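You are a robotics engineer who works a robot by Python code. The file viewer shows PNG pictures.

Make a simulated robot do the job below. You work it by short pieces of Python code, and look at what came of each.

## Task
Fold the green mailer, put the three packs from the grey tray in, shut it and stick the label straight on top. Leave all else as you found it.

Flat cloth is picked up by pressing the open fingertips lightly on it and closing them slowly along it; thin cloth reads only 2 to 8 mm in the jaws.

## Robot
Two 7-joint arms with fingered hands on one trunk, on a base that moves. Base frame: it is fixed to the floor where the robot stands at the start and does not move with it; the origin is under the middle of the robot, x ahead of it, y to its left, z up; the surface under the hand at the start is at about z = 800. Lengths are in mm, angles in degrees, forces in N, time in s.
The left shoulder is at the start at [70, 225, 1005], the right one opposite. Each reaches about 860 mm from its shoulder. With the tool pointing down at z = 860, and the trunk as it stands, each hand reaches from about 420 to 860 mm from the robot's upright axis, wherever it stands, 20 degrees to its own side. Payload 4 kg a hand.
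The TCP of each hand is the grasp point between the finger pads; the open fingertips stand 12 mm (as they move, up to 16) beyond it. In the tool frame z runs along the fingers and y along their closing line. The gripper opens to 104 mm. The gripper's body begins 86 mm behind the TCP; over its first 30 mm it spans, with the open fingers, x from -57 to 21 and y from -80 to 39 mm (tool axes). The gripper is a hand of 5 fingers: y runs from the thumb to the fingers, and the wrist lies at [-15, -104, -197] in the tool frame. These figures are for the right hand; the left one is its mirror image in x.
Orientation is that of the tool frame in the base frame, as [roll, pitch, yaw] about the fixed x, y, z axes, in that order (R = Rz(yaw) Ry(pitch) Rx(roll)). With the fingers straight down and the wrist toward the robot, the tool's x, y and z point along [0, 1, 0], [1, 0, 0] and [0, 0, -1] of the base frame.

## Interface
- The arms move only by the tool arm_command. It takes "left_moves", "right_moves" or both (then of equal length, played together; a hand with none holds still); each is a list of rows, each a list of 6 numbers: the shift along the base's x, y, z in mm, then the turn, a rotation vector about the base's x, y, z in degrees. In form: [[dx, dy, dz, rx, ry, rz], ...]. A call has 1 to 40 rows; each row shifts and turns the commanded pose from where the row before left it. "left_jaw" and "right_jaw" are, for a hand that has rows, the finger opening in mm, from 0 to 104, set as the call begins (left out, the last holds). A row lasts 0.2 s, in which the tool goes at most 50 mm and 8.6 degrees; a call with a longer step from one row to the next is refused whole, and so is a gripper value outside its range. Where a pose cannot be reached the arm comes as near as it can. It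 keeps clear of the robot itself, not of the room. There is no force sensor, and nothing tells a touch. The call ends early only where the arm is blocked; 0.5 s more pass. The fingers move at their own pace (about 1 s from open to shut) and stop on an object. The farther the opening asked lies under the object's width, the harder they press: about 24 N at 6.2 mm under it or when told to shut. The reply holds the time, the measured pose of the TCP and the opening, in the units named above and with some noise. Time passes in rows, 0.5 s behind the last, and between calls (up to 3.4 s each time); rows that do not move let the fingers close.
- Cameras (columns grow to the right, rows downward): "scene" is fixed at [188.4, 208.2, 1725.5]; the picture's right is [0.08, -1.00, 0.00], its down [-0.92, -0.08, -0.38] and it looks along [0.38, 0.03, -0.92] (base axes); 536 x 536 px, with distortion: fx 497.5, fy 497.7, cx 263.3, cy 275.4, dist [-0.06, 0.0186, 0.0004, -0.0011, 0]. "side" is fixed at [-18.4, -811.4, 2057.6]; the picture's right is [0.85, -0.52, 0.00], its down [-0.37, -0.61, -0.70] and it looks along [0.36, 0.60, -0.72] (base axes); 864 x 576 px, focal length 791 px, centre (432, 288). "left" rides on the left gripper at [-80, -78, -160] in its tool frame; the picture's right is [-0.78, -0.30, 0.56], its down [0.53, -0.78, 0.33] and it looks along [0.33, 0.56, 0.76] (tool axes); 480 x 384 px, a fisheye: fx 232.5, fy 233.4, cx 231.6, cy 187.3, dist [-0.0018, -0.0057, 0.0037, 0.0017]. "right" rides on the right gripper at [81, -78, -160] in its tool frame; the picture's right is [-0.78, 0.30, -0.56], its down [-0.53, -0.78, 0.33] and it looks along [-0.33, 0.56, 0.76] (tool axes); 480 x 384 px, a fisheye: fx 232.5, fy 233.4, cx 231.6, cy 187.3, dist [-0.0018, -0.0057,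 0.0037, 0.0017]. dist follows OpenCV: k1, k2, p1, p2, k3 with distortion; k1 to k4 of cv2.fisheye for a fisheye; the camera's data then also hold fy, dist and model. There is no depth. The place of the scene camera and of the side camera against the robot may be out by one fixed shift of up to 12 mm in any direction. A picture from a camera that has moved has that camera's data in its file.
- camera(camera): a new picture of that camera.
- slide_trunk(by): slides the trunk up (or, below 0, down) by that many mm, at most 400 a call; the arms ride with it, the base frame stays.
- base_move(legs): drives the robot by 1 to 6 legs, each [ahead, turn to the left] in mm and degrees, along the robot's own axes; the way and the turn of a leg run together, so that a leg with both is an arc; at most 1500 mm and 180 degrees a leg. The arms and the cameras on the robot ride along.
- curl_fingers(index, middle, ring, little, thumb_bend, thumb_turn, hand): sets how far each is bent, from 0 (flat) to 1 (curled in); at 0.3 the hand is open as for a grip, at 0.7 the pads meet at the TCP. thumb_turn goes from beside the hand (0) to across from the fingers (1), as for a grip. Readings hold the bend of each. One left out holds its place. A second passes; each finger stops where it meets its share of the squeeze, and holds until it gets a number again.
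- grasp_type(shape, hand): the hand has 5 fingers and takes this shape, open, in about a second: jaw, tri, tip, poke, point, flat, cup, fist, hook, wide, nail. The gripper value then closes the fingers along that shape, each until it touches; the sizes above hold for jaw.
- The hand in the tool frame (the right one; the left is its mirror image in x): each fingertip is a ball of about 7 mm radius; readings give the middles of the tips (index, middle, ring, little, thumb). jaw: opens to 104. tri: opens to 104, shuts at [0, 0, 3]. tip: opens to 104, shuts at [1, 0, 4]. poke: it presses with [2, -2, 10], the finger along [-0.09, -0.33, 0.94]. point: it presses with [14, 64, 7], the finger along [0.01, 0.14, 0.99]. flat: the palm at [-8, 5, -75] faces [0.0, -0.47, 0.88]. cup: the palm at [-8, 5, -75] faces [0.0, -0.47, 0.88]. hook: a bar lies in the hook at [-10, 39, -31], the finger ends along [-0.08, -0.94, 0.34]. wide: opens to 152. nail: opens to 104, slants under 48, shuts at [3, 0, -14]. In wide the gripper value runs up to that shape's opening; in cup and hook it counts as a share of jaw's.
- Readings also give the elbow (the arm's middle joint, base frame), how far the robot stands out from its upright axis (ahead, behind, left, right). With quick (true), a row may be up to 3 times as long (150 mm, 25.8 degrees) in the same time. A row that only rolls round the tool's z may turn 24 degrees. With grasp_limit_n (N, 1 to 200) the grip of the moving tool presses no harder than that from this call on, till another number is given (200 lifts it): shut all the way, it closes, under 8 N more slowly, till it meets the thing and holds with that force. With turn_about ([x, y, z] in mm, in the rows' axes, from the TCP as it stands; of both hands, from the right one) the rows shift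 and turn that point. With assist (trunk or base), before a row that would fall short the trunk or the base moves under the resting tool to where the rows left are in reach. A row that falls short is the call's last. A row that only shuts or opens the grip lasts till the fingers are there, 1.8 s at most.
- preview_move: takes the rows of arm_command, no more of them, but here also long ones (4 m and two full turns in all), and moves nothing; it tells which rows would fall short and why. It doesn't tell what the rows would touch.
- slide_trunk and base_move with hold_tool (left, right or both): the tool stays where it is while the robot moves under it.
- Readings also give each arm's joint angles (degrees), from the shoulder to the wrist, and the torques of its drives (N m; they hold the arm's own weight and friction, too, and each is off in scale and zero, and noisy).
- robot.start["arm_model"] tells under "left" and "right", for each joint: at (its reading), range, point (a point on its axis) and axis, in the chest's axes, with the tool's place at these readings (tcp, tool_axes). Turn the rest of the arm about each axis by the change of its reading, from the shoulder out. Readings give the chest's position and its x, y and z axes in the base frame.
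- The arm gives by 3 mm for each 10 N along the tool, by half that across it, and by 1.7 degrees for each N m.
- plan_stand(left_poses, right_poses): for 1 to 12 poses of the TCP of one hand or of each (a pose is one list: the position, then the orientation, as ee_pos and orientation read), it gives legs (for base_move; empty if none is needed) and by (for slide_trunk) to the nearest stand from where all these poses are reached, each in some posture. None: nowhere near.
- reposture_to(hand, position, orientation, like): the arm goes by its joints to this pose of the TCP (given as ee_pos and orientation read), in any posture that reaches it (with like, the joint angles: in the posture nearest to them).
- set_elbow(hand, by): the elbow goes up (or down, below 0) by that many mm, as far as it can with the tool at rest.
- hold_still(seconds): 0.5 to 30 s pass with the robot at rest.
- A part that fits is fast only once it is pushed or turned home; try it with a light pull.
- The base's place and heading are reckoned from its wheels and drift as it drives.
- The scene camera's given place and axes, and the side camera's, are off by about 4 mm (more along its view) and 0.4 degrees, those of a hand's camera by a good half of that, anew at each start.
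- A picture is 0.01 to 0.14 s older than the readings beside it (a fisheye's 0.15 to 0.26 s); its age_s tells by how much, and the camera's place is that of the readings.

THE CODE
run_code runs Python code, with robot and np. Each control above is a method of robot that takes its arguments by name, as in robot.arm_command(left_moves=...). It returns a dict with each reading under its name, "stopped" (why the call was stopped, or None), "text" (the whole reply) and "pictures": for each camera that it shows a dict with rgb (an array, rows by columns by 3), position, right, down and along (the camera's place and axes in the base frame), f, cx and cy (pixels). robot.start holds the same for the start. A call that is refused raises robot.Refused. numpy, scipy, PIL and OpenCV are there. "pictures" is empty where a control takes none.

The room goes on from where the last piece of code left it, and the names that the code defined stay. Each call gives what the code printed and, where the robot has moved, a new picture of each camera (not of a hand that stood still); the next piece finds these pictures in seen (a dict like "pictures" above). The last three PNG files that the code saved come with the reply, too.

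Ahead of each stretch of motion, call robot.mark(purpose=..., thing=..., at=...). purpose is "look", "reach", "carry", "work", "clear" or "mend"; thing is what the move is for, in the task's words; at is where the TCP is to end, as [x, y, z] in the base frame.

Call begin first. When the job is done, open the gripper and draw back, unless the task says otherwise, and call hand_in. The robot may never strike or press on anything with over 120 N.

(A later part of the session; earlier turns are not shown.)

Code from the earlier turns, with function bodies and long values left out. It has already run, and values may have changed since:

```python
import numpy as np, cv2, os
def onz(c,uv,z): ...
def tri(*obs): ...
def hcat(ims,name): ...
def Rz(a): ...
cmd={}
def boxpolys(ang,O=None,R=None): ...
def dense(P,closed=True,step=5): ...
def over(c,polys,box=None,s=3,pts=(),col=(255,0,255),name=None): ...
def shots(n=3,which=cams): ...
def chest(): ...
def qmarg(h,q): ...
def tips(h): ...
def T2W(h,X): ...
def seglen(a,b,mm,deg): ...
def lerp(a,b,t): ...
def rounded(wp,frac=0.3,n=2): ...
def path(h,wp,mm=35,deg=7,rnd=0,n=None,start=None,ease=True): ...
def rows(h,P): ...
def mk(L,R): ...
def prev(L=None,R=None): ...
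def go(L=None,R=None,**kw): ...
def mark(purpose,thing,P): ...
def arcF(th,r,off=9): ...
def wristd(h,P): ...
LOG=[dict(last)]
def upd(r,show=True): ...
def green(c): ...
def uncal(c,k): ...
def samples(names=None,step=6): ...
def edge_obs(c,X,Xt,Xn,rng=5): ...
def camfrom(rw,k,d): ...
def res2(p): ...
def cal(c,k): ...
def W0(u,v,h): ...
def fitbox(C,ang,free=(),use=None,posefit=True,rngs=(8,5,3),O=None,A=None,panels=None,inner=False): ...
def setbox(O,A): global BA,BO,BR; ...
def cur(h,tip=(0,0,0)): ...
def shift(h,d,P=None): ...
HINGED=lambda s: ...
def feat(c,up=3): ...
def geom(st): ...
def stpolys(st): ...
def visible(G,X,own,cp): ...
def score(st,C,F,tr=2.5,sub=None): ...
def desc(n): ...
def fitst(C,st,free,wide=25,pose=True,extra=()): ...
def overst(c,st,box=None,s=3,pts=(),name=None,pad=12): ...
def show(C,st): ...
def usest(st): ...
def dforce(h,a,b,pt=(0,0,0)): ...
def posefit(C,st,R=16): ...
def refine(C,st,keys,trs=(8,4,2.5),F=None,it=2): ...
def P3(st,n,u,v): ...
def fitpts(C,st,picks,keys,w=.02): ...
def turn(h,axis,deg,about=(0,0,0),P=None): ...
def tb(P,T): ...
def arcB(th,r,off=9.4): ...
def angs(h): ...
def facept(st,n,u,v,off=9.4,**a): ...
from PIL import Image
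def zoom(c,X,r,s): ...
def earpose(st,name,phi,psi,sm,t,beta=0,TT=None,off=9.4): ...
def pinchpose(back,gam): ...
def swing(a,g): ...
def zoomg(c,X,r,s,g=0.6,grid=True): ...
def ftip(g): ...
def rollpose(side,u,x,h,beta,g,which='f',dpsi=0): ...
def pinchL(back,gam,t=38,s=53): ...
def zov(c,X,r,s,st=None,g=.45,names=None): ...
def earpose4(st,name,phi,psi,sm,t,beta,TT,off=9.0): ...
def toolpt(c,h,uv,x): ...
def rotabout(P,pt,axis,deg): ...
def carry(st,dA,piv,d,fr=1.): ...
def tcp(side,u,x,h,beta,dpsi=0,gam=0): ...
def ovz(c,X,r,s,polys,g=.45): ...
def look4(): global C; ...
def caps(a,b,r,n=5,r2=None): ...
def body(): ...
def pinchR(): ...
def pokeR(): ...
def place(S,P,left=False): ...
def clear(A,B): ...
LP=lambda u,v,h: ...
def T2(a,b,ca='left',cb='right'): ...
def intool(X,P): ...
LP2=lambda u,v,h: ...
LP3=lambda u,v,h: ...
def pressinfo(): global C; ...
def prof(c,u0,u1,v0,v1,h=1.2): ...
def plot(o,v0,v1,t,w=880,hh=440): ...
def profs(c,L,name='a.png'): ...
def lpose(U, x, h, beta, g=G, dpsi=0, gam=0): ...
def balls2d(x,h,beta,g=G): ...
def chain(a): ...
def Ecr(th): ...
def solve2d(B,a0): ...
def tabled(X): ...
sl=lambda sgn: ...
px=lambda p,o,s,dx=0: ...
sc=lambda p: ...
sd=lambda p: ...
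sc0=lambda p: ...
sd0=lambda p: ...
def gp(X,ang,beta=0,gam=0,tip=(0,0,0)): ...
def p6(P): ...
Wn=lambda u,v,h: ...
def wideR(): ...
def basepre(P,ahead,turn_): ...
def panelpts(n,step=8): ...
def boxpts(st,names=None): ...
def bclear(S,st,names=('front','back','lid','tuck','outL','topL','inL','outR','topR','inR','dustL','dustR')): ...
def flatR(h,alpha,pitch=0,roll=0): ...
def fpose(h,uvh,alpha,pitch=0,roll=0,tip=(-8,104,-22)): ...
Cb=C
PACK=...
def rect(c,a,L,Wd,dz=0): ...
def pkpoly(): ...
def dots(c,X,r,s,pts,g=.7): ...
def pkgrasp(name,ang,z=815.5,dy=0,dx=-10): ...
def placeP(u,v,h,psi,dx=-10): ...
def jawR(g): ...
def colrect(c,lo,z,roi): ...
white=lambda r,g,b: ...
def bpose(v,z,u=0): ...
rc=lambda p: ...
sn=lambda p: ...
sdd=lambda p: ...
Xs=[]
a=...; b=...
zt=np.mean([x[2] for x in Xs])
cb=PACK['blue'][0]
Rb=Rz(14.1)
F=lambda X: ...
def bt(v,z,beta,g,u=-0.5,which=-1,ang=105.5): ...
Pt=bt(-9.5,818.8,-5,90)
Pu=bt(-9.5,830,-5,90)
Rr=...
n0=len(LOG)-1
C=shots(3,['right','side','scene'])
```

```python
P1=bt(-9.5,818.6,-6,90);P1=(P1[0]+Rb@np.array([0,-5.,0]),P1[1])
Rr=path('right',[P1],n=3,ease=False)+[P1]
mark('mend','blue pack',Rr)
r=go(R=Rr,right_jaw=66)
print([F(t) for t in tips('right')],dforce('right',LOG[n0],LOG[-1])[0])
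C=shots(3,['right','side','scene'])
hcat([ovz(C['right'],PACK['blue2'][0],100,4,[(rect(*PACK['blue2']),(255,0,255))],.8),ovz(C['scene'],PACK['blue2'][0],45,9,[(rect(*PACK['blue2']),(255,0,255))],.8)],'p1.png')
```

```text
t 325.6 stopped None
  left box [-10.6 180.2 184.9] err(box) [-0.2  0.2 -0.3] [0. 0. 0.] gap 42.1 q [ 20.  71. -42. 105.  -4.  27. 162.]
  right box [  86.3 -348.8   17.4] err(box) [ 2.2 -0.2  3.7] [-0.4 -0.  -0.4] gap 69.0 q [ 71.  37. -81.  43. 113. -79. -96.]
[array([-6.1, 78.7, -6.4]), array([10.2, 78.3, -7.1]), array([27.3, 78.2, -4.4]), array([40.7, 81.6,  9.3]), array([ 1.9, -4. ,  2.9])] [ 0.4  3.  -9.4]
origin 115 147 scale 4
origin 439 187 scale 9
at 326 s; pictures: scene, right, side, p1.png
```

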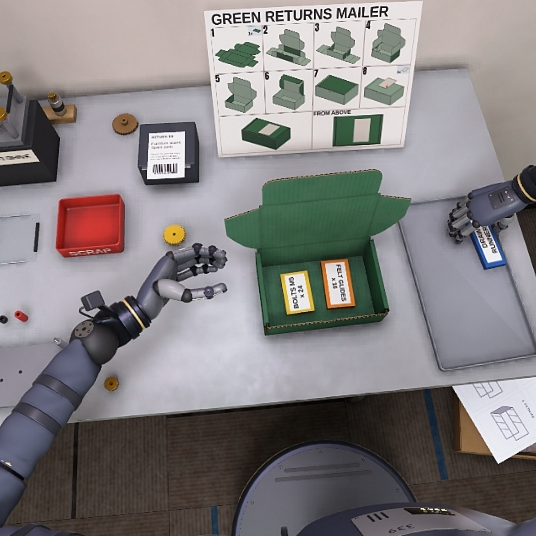

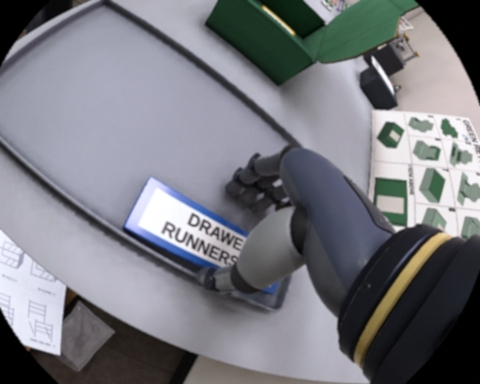

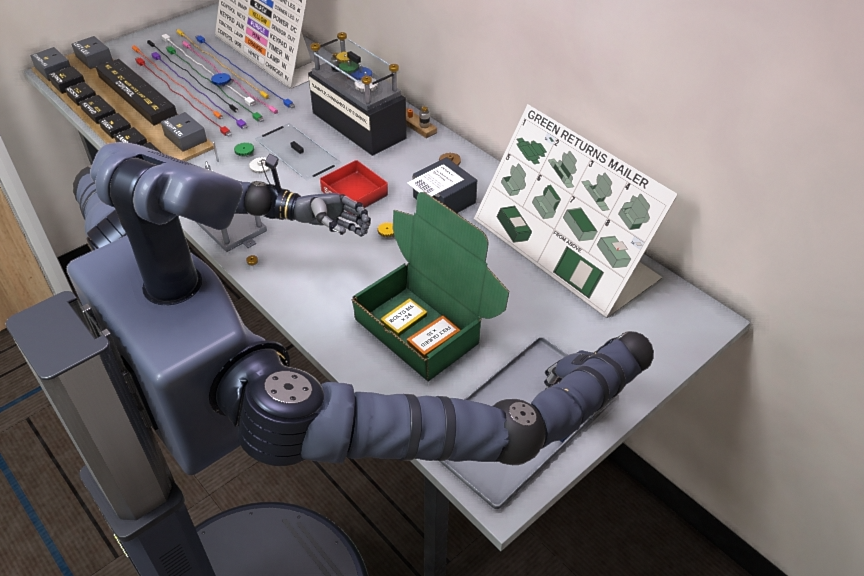

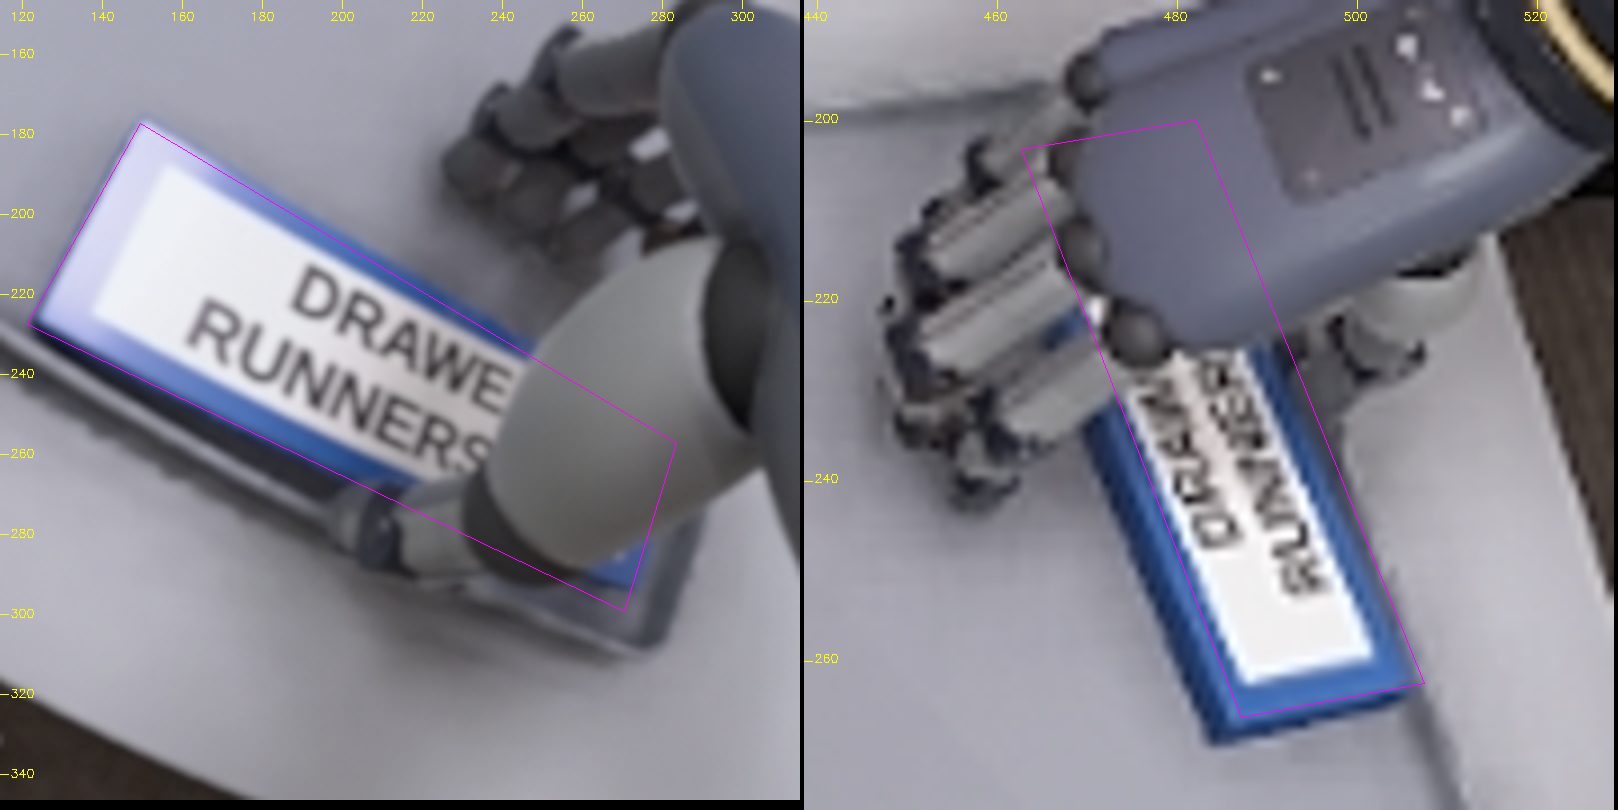

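```python
print(F(cmd['right'][0]+cmd['right'][1]@np.array([0,40.5,3])))
v0,z0=F(cmd['right'][0]+cmd['right'][1]@np.array([0,40.5,3]))[1:];z0+=cb[2]
Rr=[bt(v0+dv,z0+dz,b,66,-1.5,1,106.5) for dv,dz,b in [(2,0,-6),(5,0,-5.7),(7.5,.5,-4.5),(9.5,2,-2.5),(10.5,3.8,0)]]
mark('mend','blue pack',Rr)
r=go(R=Rr)
print([F(t) for t in tips('right')],dforce('right',LOG[n0],LOG[-1])[0])
C=shots(2,['right','scene'])
hcat([ovz(C['right'],PACK['blue2'][0],100,4,[(rect(*PACK['blue2']),(255,0,255))],.8),ovz(C['scene'],PACK['blue2'][0],45,9,[(rect(*PACK['blue2']),(255,0,255))],.8)],'p1.png')
```

```text
[-2.8 78.  -9.4]
t 327.1 stopped None
  left box [-11.  180.  185.8] err(box) [-0.6  0.   0.6] [0. 0. 0.] gap 42.1 q [ 20.  71. -42. 105.  -4.  27. 162.]
  right box [  88.3 -336.    22.2] err(box) [2.7 2.5 8.9] [-0.7 -0.6 -0. ] gap 53.4 q [  70.   35.  -78.   38.  116.  -82. -101.]
[array([-4.4, 84.9,  0.8]), array([12.2, 88.9,  1.7]), array([28.9, 91.9,  4.6]), array([42.2, 94.2, 18.7]), array([ 4.2, 23.3,  4.5])] [  1.1  -2.2 -13.1]
origin 108 161 scale 4
origin 439 187 scale 9
at 327 s; pictures: scene, right, side, p1.png
```

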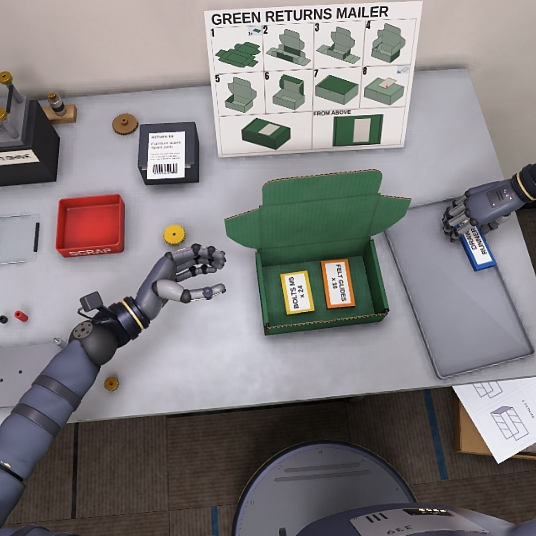

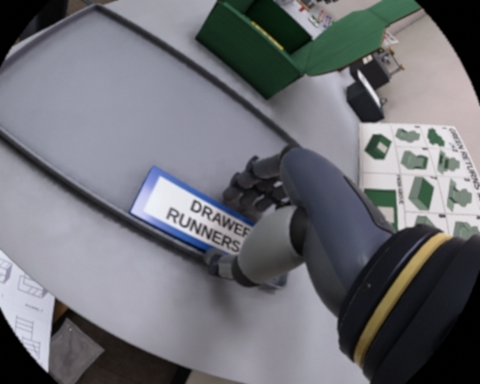

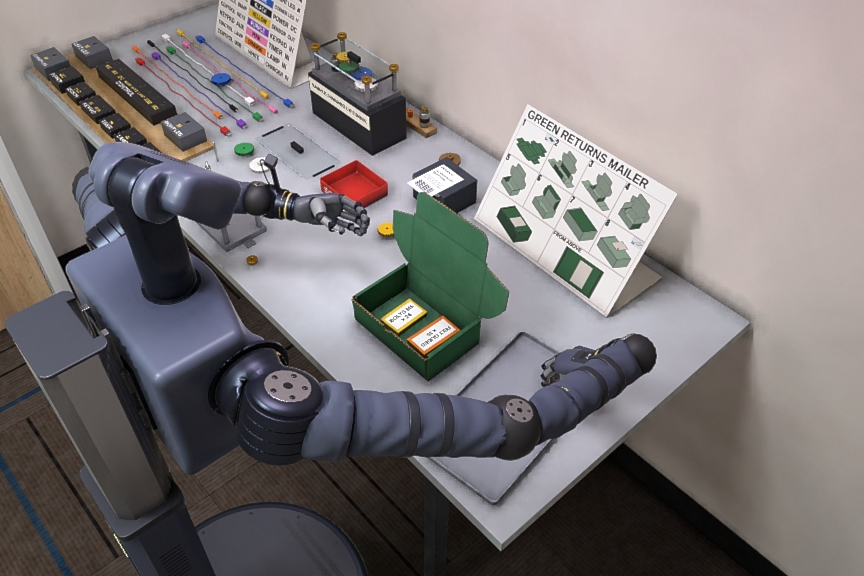

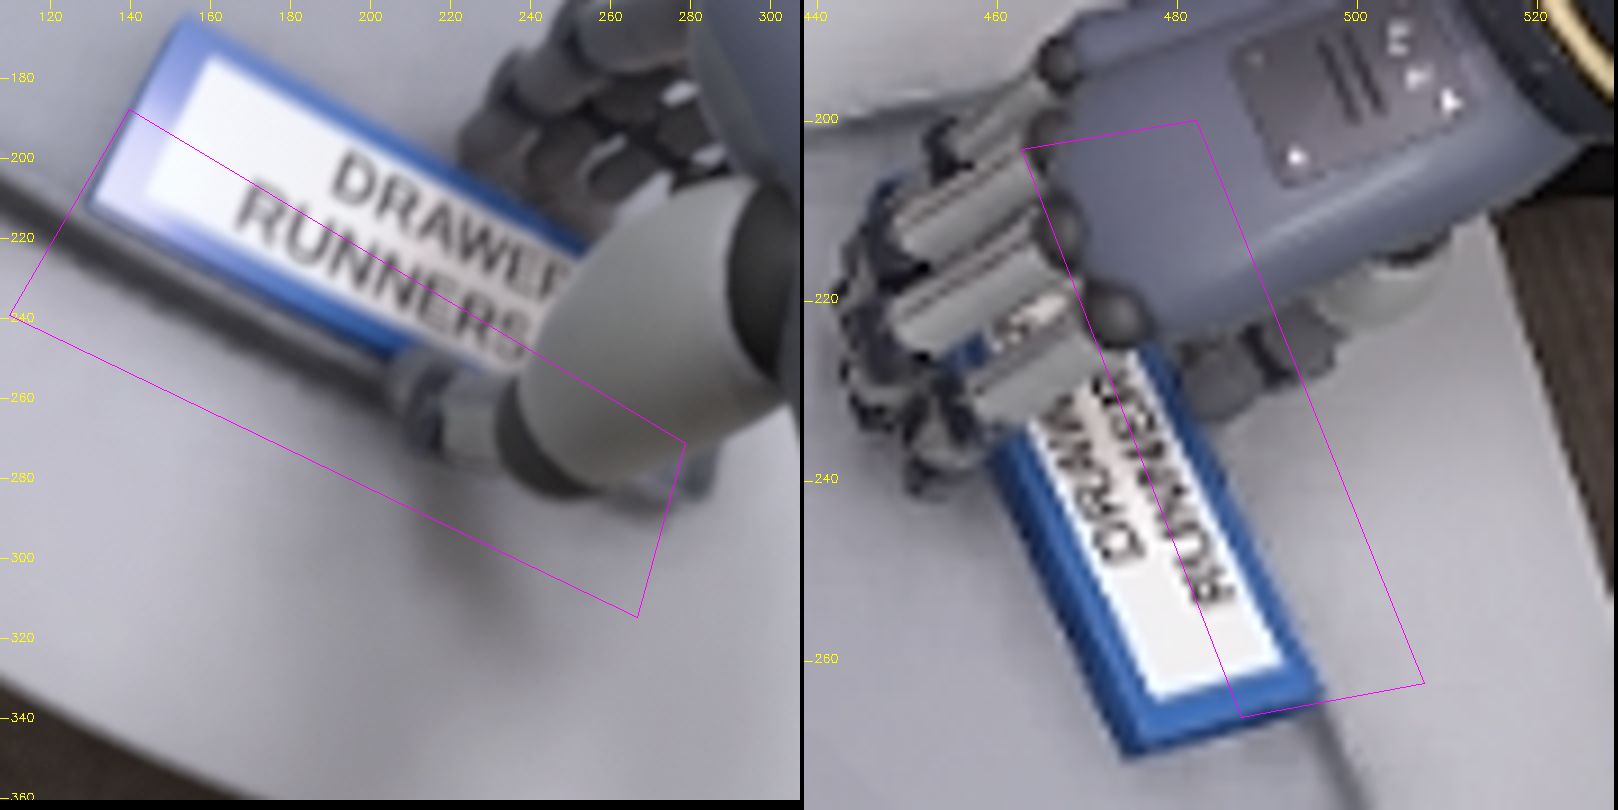

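```python
C=shots(4,['right','side','scene'])
a=Image.fromarray(C['right']['rgb']).crop((0,0,320,320)).resize((960,960),Image.BICUBIC)
b=Image.fromarray(C['scene']['rgb']).crop((375,185,536,385)).resize((805,1000),Image.BICUBIC)
hcat([np.array(a),np.array(b)],'p1.png')
b0=Image.fromarray(Cb['scene']['rgb']).crop((375,185,536,385)).resize((805,1000),Image.BICUBIC)
hcat([np.array(b0),zoomg(Cb['side'],[560,-200,810],105,4,.8)],'p2.png')
```

```text
origin 413 331 scale 4
at 327 s; pictures: p1.png, p2.png
```

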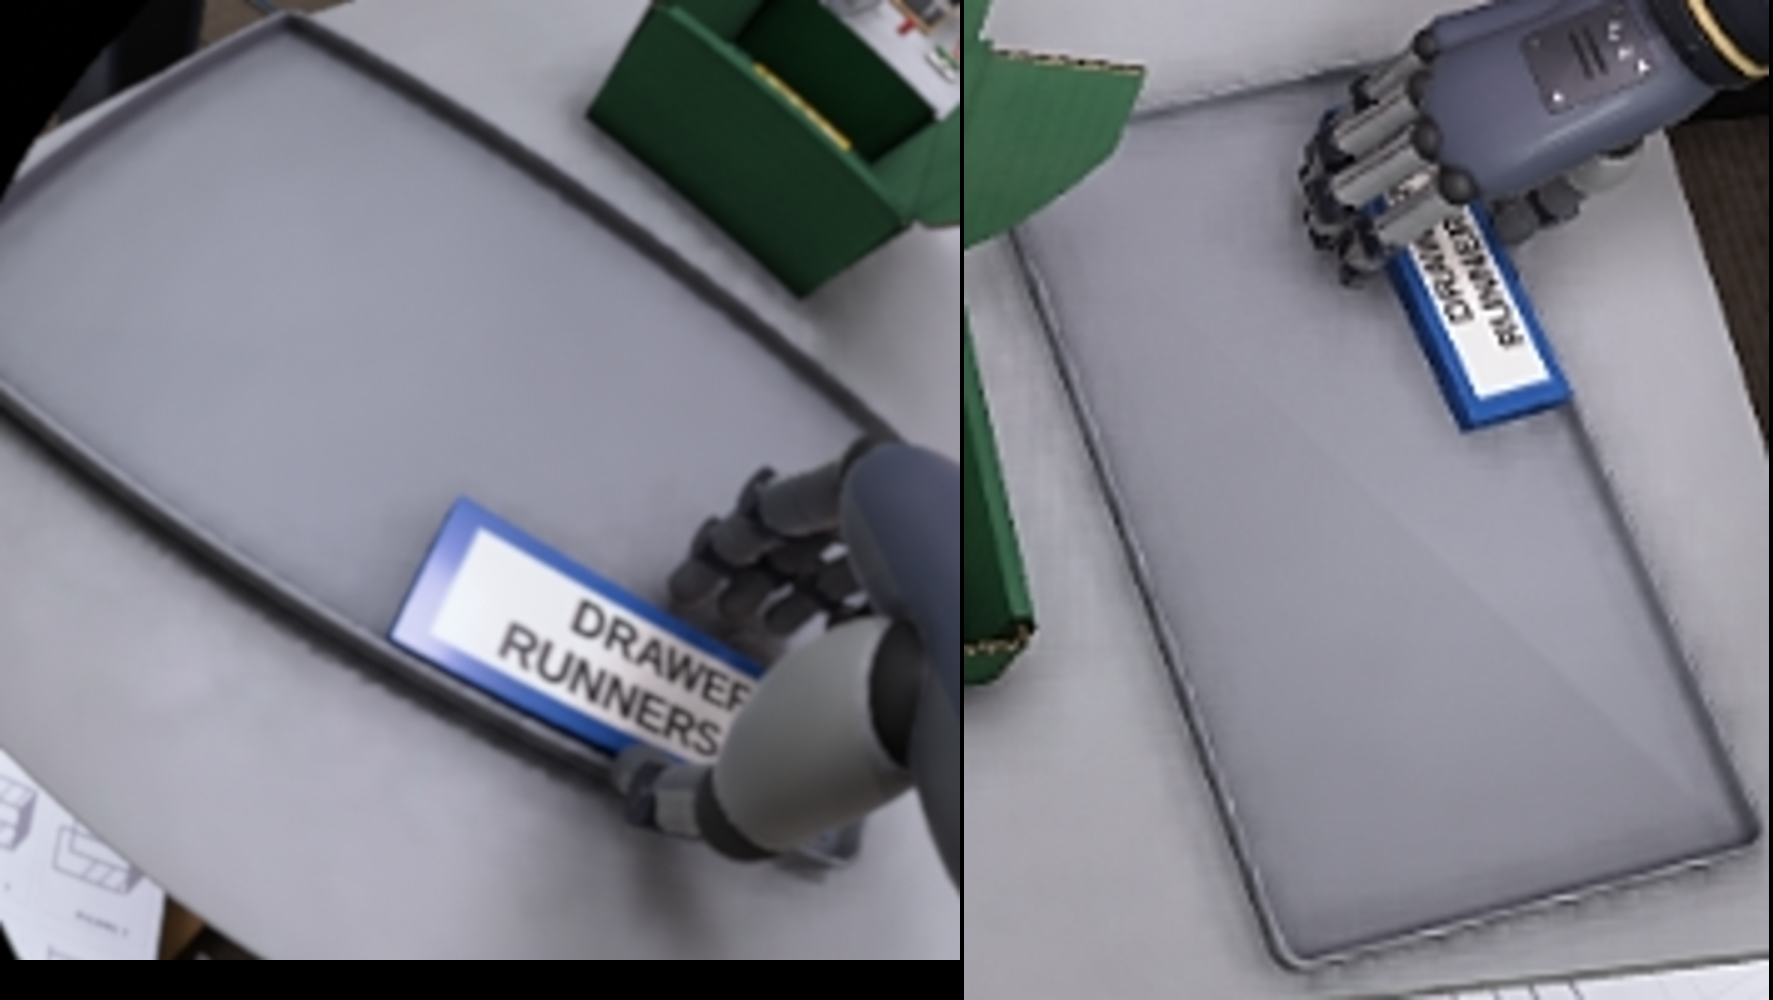

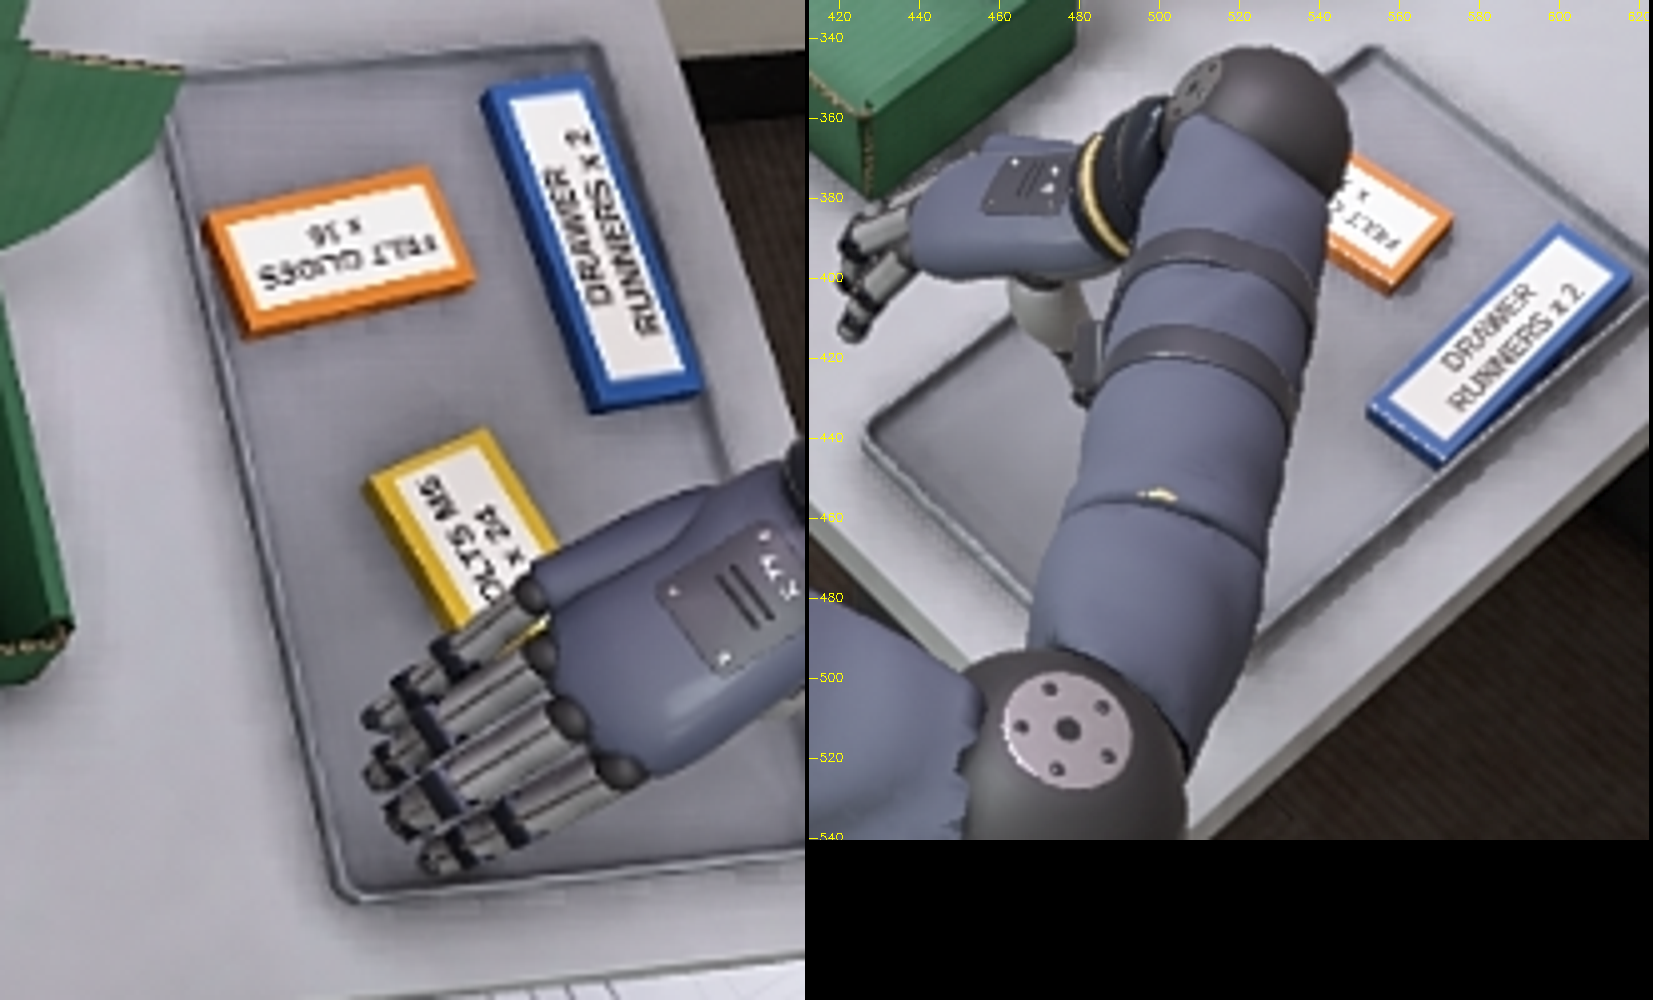

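```python
s5=lambda p,dx=964:px(p,(375,185),5,dx)
O=lambda c,p,z:np.ravel(onz(c,p,z))
T0={'nl':O(Cb['scene'],s5((341,901),0),815),'fr':O(Cb['scene'],s5((600,41),0),815),'l':O(Cb['scene'],s5((180,170),0),815)}
print({k:v.round(1) for k,v in T0.items()},'side nl',O(Cb['side'],px((860,440),(413,331),4,809),815).round(1),'fl',O(Cb['side'],px((1372,45),(413,331),4,809),815).round(1))
print('now nl',O(C['scene'],s5((1288,970)),815).round(1),'nr',O(C['scene'],s5((1760,840)),815).round(1),'l',O(C['scene'],s5((1020,260)),815).round(1))
Xs=[]
for a,b in [((478,527),(1479,398)),((429,632),(1551,379)),((463,497),(1469,421)),((388,637),(1572,397))]:
    x,e=tri((C['right'],rc(a)),(C['scene'],s5(b)));print(x.round(1),F(x),e);Xs.append(x)
zt=816.3
le=[O(C['right'],rc(p),zt) for p in [(463,497),(620,590),(755,668)]];re=[O(C['right'],rc(p),zt) for p in [(388,637),(500,693),(610,745)]]
print('left',[F(x) for x in le]);print('right',[F(x) for x in re])
print('rim',[F(O(C['right'],rc(p),815)) for p in [(100,470),(250,568),(400,655),(590,752),(840,862)]])
print([F(t) for t in tips('right')])
```

```text
{'nl': array([ 405.3, -111.7,  815. ]), 'fr': array([ 791.2, -243.7,  815. ]), 'l': array([710.5, -58.3, 815. ])} side nl [ 405.5 -121.4  815. ] fl [754.7 -52.8 815. ]
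now nl [ 378.8 -104.3  815. ] nr [ 442.6 -288.4  815. ] l [663.5  -5.7 815. ]
[ 616.6 -192.   816.8] [-67.   57.3  -1.5] [array([0.4, 0.1]), array([0.1, 0.2])]
[ 627.6 -222.   817.7] [-63.6  25.6  -0.6] [array([ 0.1, -0. ]), array([0., 0.])]
[ 607.5 -188.2  814.2] [-75.   63.3  -4.1] [array([0.2, 0. ]), array([0. , 0.1])]
[ 621.4 -230.4  816.4] [-71.8  19.   -1.9] [array([-0.5, -0.1]), array([-0.1, -0.1])]
left [array([-75.1,  62.1,  -2. ]), array([-24.6,  67.1,  -2. ]), array([25.5, 71.8, -2. ])]
right [array([-71.4,  19.1,  -2. ]), array([-40.8,  22.9,  -2. ]), array([-8.4, 26.6, -2. ])]
rim [array([-155.9,    8.5,   -3.3]), array([-108.6,   13.3,   -3.3]), array([-66.7,  17.4,  -3.3]), array([-12.2,  22.5,  -3.3]), array([82.6, 29.9, -3.3])]
[array([-4.4, 84.9,  0.8]), array([12.2, 88.9,  1.7]), array([28.9, 91.9,  4.6]), array([42.2, 94.2, 18.7]), array([ 4.2, 23.3,  4.5])]
at 327 s; pictures: none, as the robot has not moved
```

```python
cb2=cb+Rb@np.array([.7,48.4,0]);cb2[2]=817.7;Rb2=Rz(20.1);F2=lambda X:((np.ravel(X)-cb2)@Rb2).round(1)
def fb(u,v,z,beta=-4,g=66,ang=110.1): p=cb2+Rb2@np.array([u,v,0]);return gp([p[0],p[1],z],ang,beta,tip=(-2.5,(g+15)/2,4))
up=(cmd['right'][0]+np.array([0,0,19.]),cmd['right'][1])
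Rr=[lerp(cmd['right'],up,.6)]+path('right',[up,fb(0,2,834),fb(0,0,823.2)],start=lerp(cmd['right'],up,.6),mm=16,rnd=.3,ease=False)
Rr+=[fb(-14*t,25*t,823.2) for t in (0,.15,.42,.7,.9,1)]
print([F2(P[0]+P[1]@np.array([0,40.5,4])) for P in Rr])
mark('mend','blue pack',Rr)
r=go(R=Rr)
print([F2(t) for t in tips('right')],dforce('right',LOG[n0],LOG[-1])[0])
C=shots(3,['right','side','scene'])
PACK['blue2']=(cb2,20.1,148.7,44.5)
hcat([ovz(C['right'],PACK['blue2'][0],100,4,[(rect(*PACK['blue2']),(255,0,255))],.8),ovz(C['scene'],PACK['blue2'][0],45,9,[(rect(*PACK['blue2']),(255,0,255))],.8)],'p1.png')
```

```text
[array([ 2. , 40.1,  5.4]), array([ 1.1, 32.5, 12.9]), array([-0.4, 20.1, 14.7]), array([-1.8,  7.3, 14.2]), array([-2.5, -0. ,  5.5]), array([-2.5, -0. ,  5.5]), array([-4.6,  3.7,  5.5]), array([-8.4, 10.5,  5.5]), array([-12.3,  17.5,   5.5]), array([-15.1,  22.5,   5.5]), array([-16.5,  25. ,   5.5])]
t 329.9 stopped None
  left box [ -9.6 180.4 184.9] err(box) [ 0.8  0.4 -0.3] [0. 0. 0.] gap 42.1 q [ 20.  71. -42. 105.  -4.  27. 162.]
  right box [  73.5 -355.2   30.5] err(box) [1.4 0.3 2.9] [ 0.  -0.1  0. ] gap 67.1 q [  72.   39.  -82.   44.  116.  -83. -101.]
[array([-20.4,  24.7,   8.4]), array([-4.4, 23.4,  8.4]), array([12.5, 25.2, 11. ]), array([26. , 27.7, 24.9]), array([-14.8, -56.6,  15.6])] [ 0.2 -0.  -3.5]
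origin 134 123 scale 4
origin 426 188 scale 9
at 330 s; pictures: scene, right, side, p1.png
```

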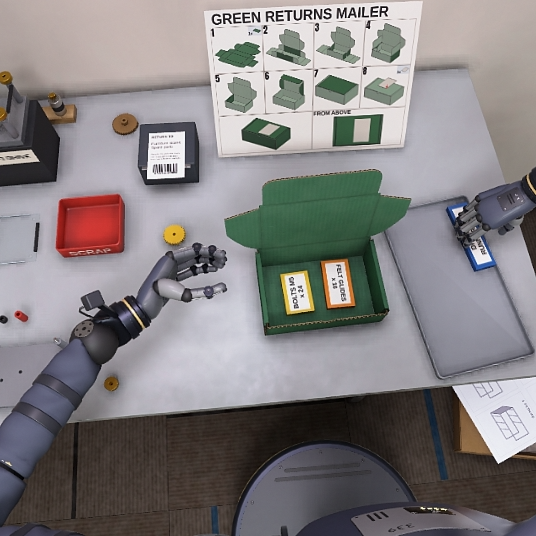

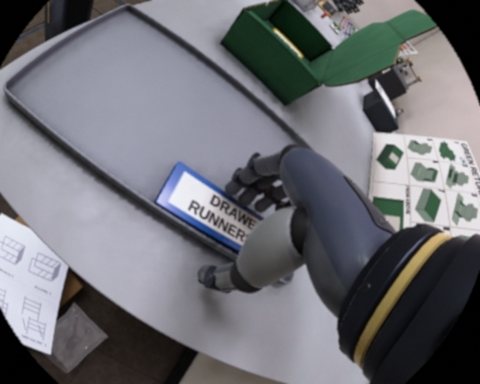

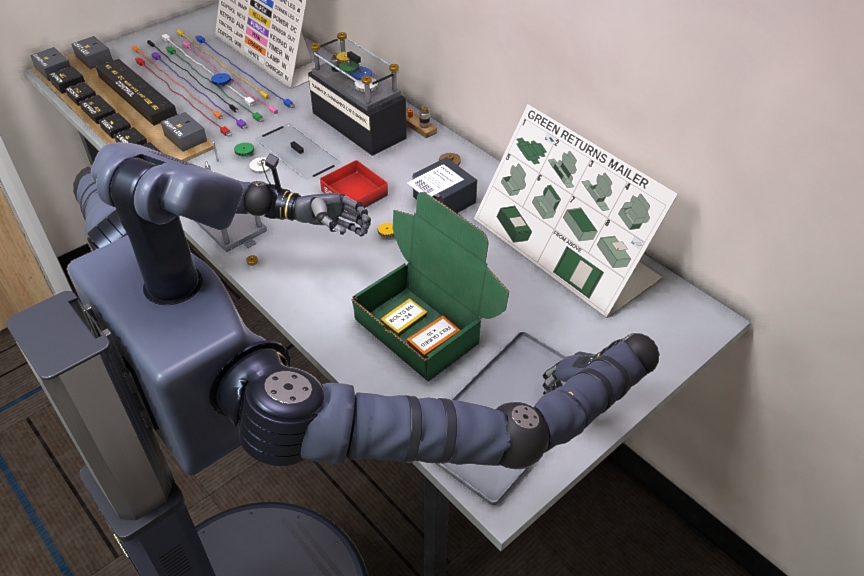

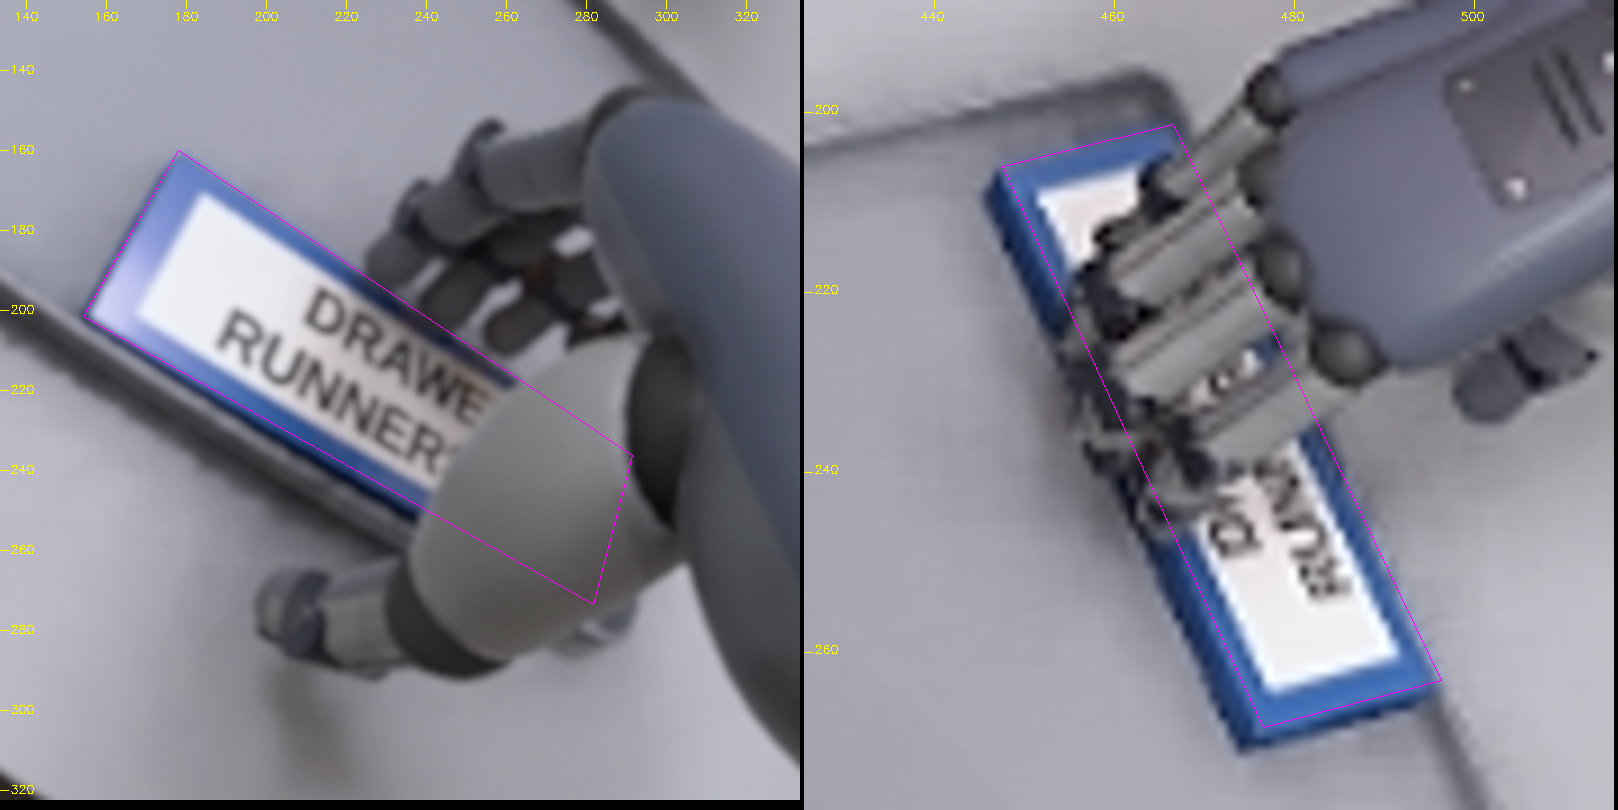

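```python
def tbp(u,v,z,beta=2,g=58,ang=108): p=cb2+Rb2@np.array([u,v,0]);return gp([p[0],p[1],z],ang,beta,tip=(0,-(g+15)/2,3))
up=(cmd['right'][0]+np.array([0,0,10.]),cmd['right'][1])
Rr=path('right',[up,tbp(-91,4,836),tbp(-90,5,814.8)],mm=24,rnd=.25)
Rr+=[tbp(u,v,814.8,ang=a) for u,v,a in [(-84,6,108),(-79,11,107),(-73.5,21,104.5),(-68,33,101.5),(-64,45,98.5),(-62,52,97)]]
print([F2(P[0]+P[1]@np.array([0,-36.5,3])) for P in Rr])
r=prev(None,Rr)
mark('mend','blue pack',Rr)
r=go(R=Rr,right_jaw=58)
print([F2(t) for t in tips('right')],dforce('right',LOG[n0],LOG[-1])[0])
C=shots(3,['right','side','scene'])
a=Image.fromarray(C['right']['rgb']).crop((40,60,360,380)).resize((960,960),Image.BICUBIC)
b=Image.fromarray(C['scene']['rgb']).crop((375,185,536,385)).resize((805,1000),Image.BICUBIC)
hcat([np.array(a),np.array(b)],'p1.png')
```

```text
[array([-20.7, -48.6,  19.5]), array([-38.8, -35.1,  20.5]), array([-57. , -21.5,  19.9]), array([-75.2,  -7.8,  17.9]), array([-90.5,   4.5,   8.3]), array([-90. ,   5. ,  -2.9]), array([-84. ,   6. ,  -2.9]), array([-79. ,  11. ,  -2.9]), array([-73.5,  21. ,  -2.9]), array([-68. ,  33. ,  -2.9]), array([-64. ,  45. ,  -2.9]), array([-62. ,  52. ,  -2.9])]
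PREVIEW: every row is in reach
right fingertips at the last pose, as now bent (base frame): [[593.0, -80.0, 817.0], [610.0, -79.0, 817.0], [627.0, -75.0, 820.0], [641.0, -73.0, 834.0], [609.0, -160.0, 815.0]]
t 332.8 stopped None
  left box [ -9.3 180.4 184.7] err(box) [ 1.1  0.4 -0.5] [0.  0.1 0.1] gap 42.1 q [ 20.  71. -42. 105.  -4.  27. 162.]
  right box [  20.6 -257.4   16.4] err(box) [ 0.5  2.1 -0.3] [-0.2  0.  -0.2] gap 58.7 q [ 65.  50. -81.  78. 114. -60. -74.]
[array([-51. , 126.6,  -2. ]), array([-34.3, 121.9,  -2.4]), array([-17.1, 118.8,   1. ]), array([ -3.3, 116.3,  16. ]), array([-63.2,  54. ,  -3.5])] [ 1.4  0.1 -1.5]
at 333 s; pictures: scene, right, side, p1.png
```

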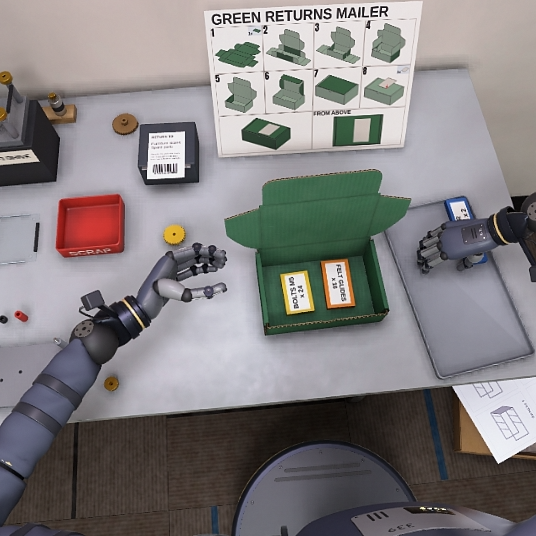

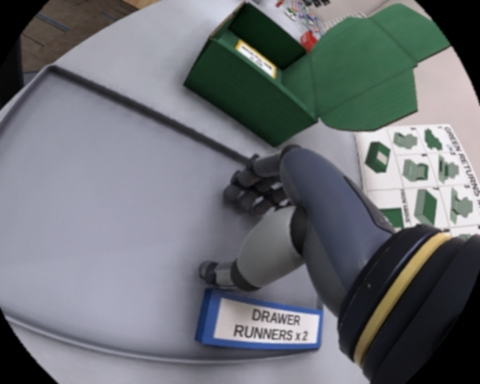

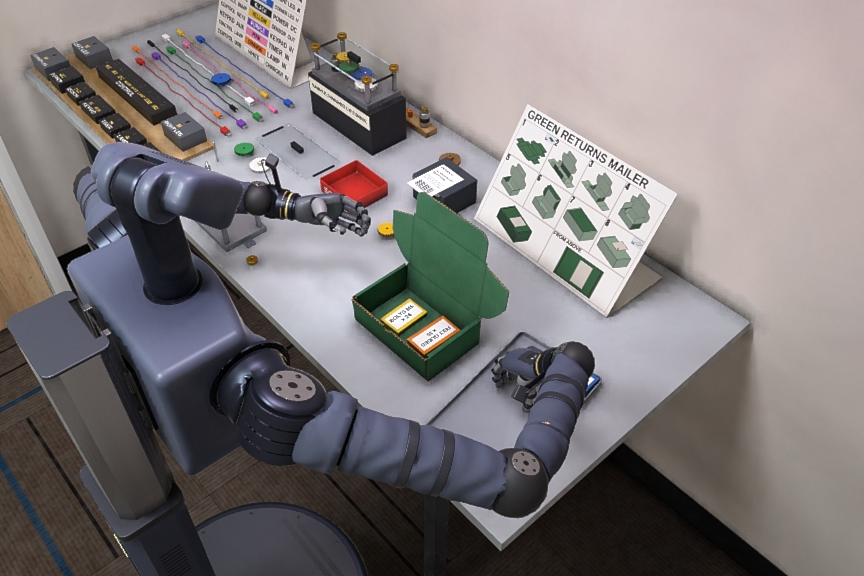

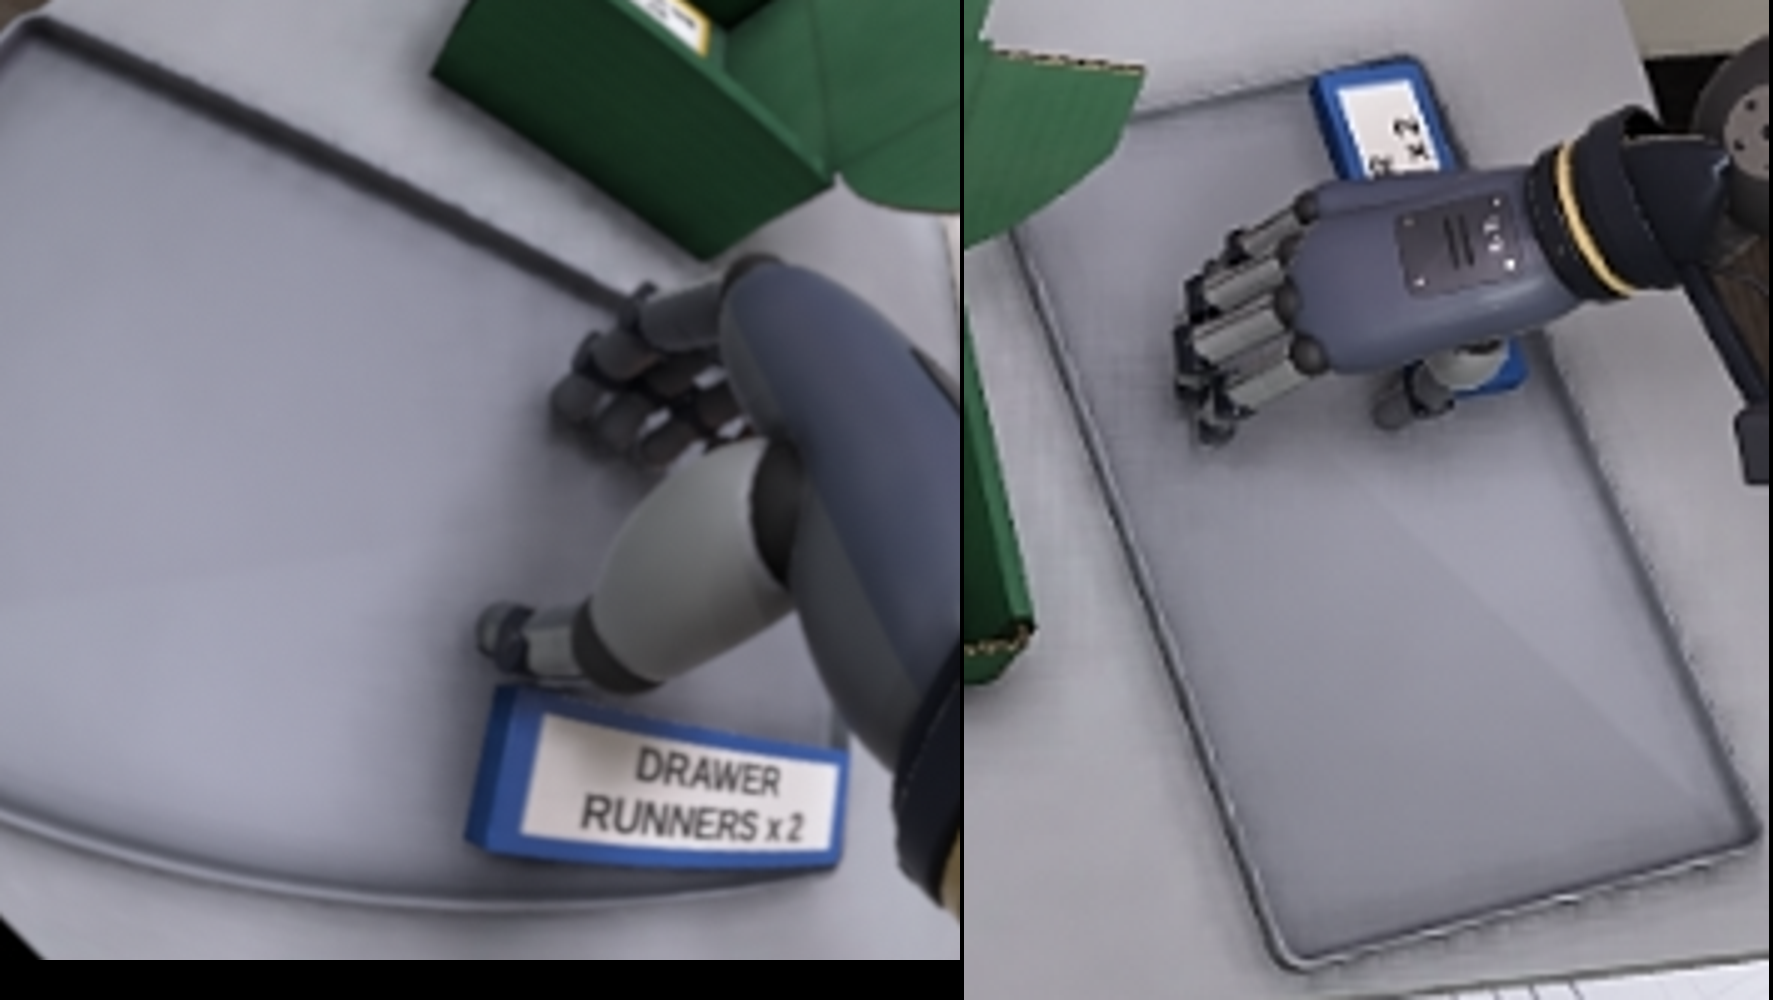

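```python
rc2=lambda p:px(p,(40,60),3)
zt=817.3
pk=[O(C['right'],rc2(p),zt) for p in [(517,686),(845,750),(838,868),(487,850)]]
print('pack',[F2(x) for x in pk],[np.linalg.norm(pk[i]-pk[(i+1)%4]).round(1) for i in range(4)])
print('right edge',[F2(O(C['right'],rc2(p),zt)) for p in [(487,850),(600,862),(720,868),(838,868)]])
for z in (814,816): print('rim',[F2(O(C['right'],rc2(p),z)) for p in [(100,845),(300,892),(480,907),(640,902),(770,884)]])
print('scene',[F2(O(C['scene'],s5(p),zt)) for p in [(1322,76),(1418,60),(1526,374)]],'rim',[F2(O(C['scene'],s5(p),815)) for p in [(1472,170),(1553,345),(1640,550)]])
```

```text
pack [array([-58.9,  37.2,  -0.4]), array([87.3, 22.7, -0.4]), array([ 86.5, -24.9,  -0.4]), array([-62.5,  -6.6,  -0.4])] [np.float64(147.0), np.float64(47.6), np.float64(150.2), np.float64(44.0)]
right edge [array([-62.5,  -6.6,  -0.4]), array([-27.4, -10.3,  -0.4]), array([ 20.2, -16. ,  -0.4]), array([ 86.5, -24.9,  -0.4])]
rim [array([-152.9,  -19.2,   -3.7]), array([-107.3,  -21.7,   -3.7]), array([-61.1, -23.2,  -3.7]), array([ -8.9, -24.8,  -3.7]), array([ 49.9, -26. ,  -3.7])]
rim [array([-152.9,  -18.7,   -1.7]), array([-107.8,  -21.1,   -1.7]), array([-62.2, -22.6,  -1.7]), array([-10.6, -24.2,  -1.7]), array([ 47.4, -25.4,  -1.7])]
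scene [array([89.5, 19. , -0.4]), array([ 86.2, -24.7,  -0.4]), array([-61.5,  -7.1,  -0.4])] rim [array([ 31.8, -26.4,  -2.7]), array([-51.8, -25. ,  -2.7]), array([-143.1,  -20.8,   -2.7])]
at 333 s; pictures: none, as the robot has not moved
```

```python
e=-1.5
Rr=path('right',[tbp(-72,50,822,ang=98),tbp(-84,5,826,ang=101),tbp(-80,-12+e,818,ang=102)],mm=20,rnd=.3,ease=False)
Rr+=[tbp(u,v+e,z,b,ang=a) for u,v,z,b,a in [(-71,-14,817.6,1,102),(-61,-13.5,817.6,1,101),(-50,-10,817,1,99.5),(-35,-7.5,815.5,.5,97.5),(-18,-7,814.3,0,95.5),(-6,-7,814,0,94.6),(-2,-7,814,0,94.6)]]
print([F2(P[0]+P[1]@np.array([0,-36.5,3])) for P in Rr]);print([F2(P[0]+P[1]@np.array([-28,36.5,1])) for P in Rr])
```

```text
[array([-73.4,  41.3,   4.4]), array([-79.1,  23.4,   6.7]), array([-82.2,   4.5,   6.2]), array([-80. , -13.5,   0.3]), array([-71. , -15.5,  -0.1]), array([-61. , -15. ,  -0.1]), array([-50. , -11.5,  -0.7]), array([-35. ,  -9. ,  -2.2]), array([-18. ,  -8.5,  -3.4]), array([-6. , -8.5, -3.7]), array([-2. , -8.5, -3.7])]
[array([-31.3, 107. ,   8.9]), array([-38.5,  90. ,  11.2]), array([-43. ,  72. ,  10.8]), array([-42. ,  54.7,   4.8]), array([-33. ,  52.8,   3.2]), array([-21.8,  52.6,   3.2]), array([-9.1, 55.1,  2.6]), array([ 8.2, 56.1,  0.4]), array([27.5, 55.1, -1.4]), array([40.5, 54.4, -1.7]), array([44.5, 54.4, -1.7])]
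at 333 s; pictures: none, as the robot has not moved
```

```python
mark('mend','blue pack',Rr)
r=go(R=Rr)
print([F2(t) for t in tips('right')],dforce('right',LOG[n0],LOG[-1])[0])
C=shots(3,['right','side','scene'])
a=Image.fromarray(C['right']['rgb']).crop((40,60,360,380)).resize((960,960),Image.BICUBIC)
b=Image.fromarray(C['scene']['rgb']).crop((375,185,536,385)).resize((805,1000),Image.BICUBIC)
hcat([np.array(a),np.array(b)],'p1.png')
```

```text
t 335.4 stopped None
  left box [ -9.4 180.2 184.9] err(box) [ 1.1  0.2 -0.3] [0.  0.1 0.1] gap 42.1 q [ 20.  72. -42. 106.  -4.  27. 162.]
  right box [  90.2 -308.8   14.5] err(box) [ 0.3  1.8 -0.1] [-0.1  0.1  0.1] gap 57.5 q [ 69.  39. -80.  50. 118. -70. -85.]
[array([11.6, 65.3, -5.1]), array([28.1, 60. , -5.5]), array([45.2, 56.4, -2.2]), array([59.1, 53.8, 12.8]), array([-1.3, -7.4, -3.1])] [ 1.6 -0.   1.1]
at 335 s; pictures: scene, right, side, p1.png
```

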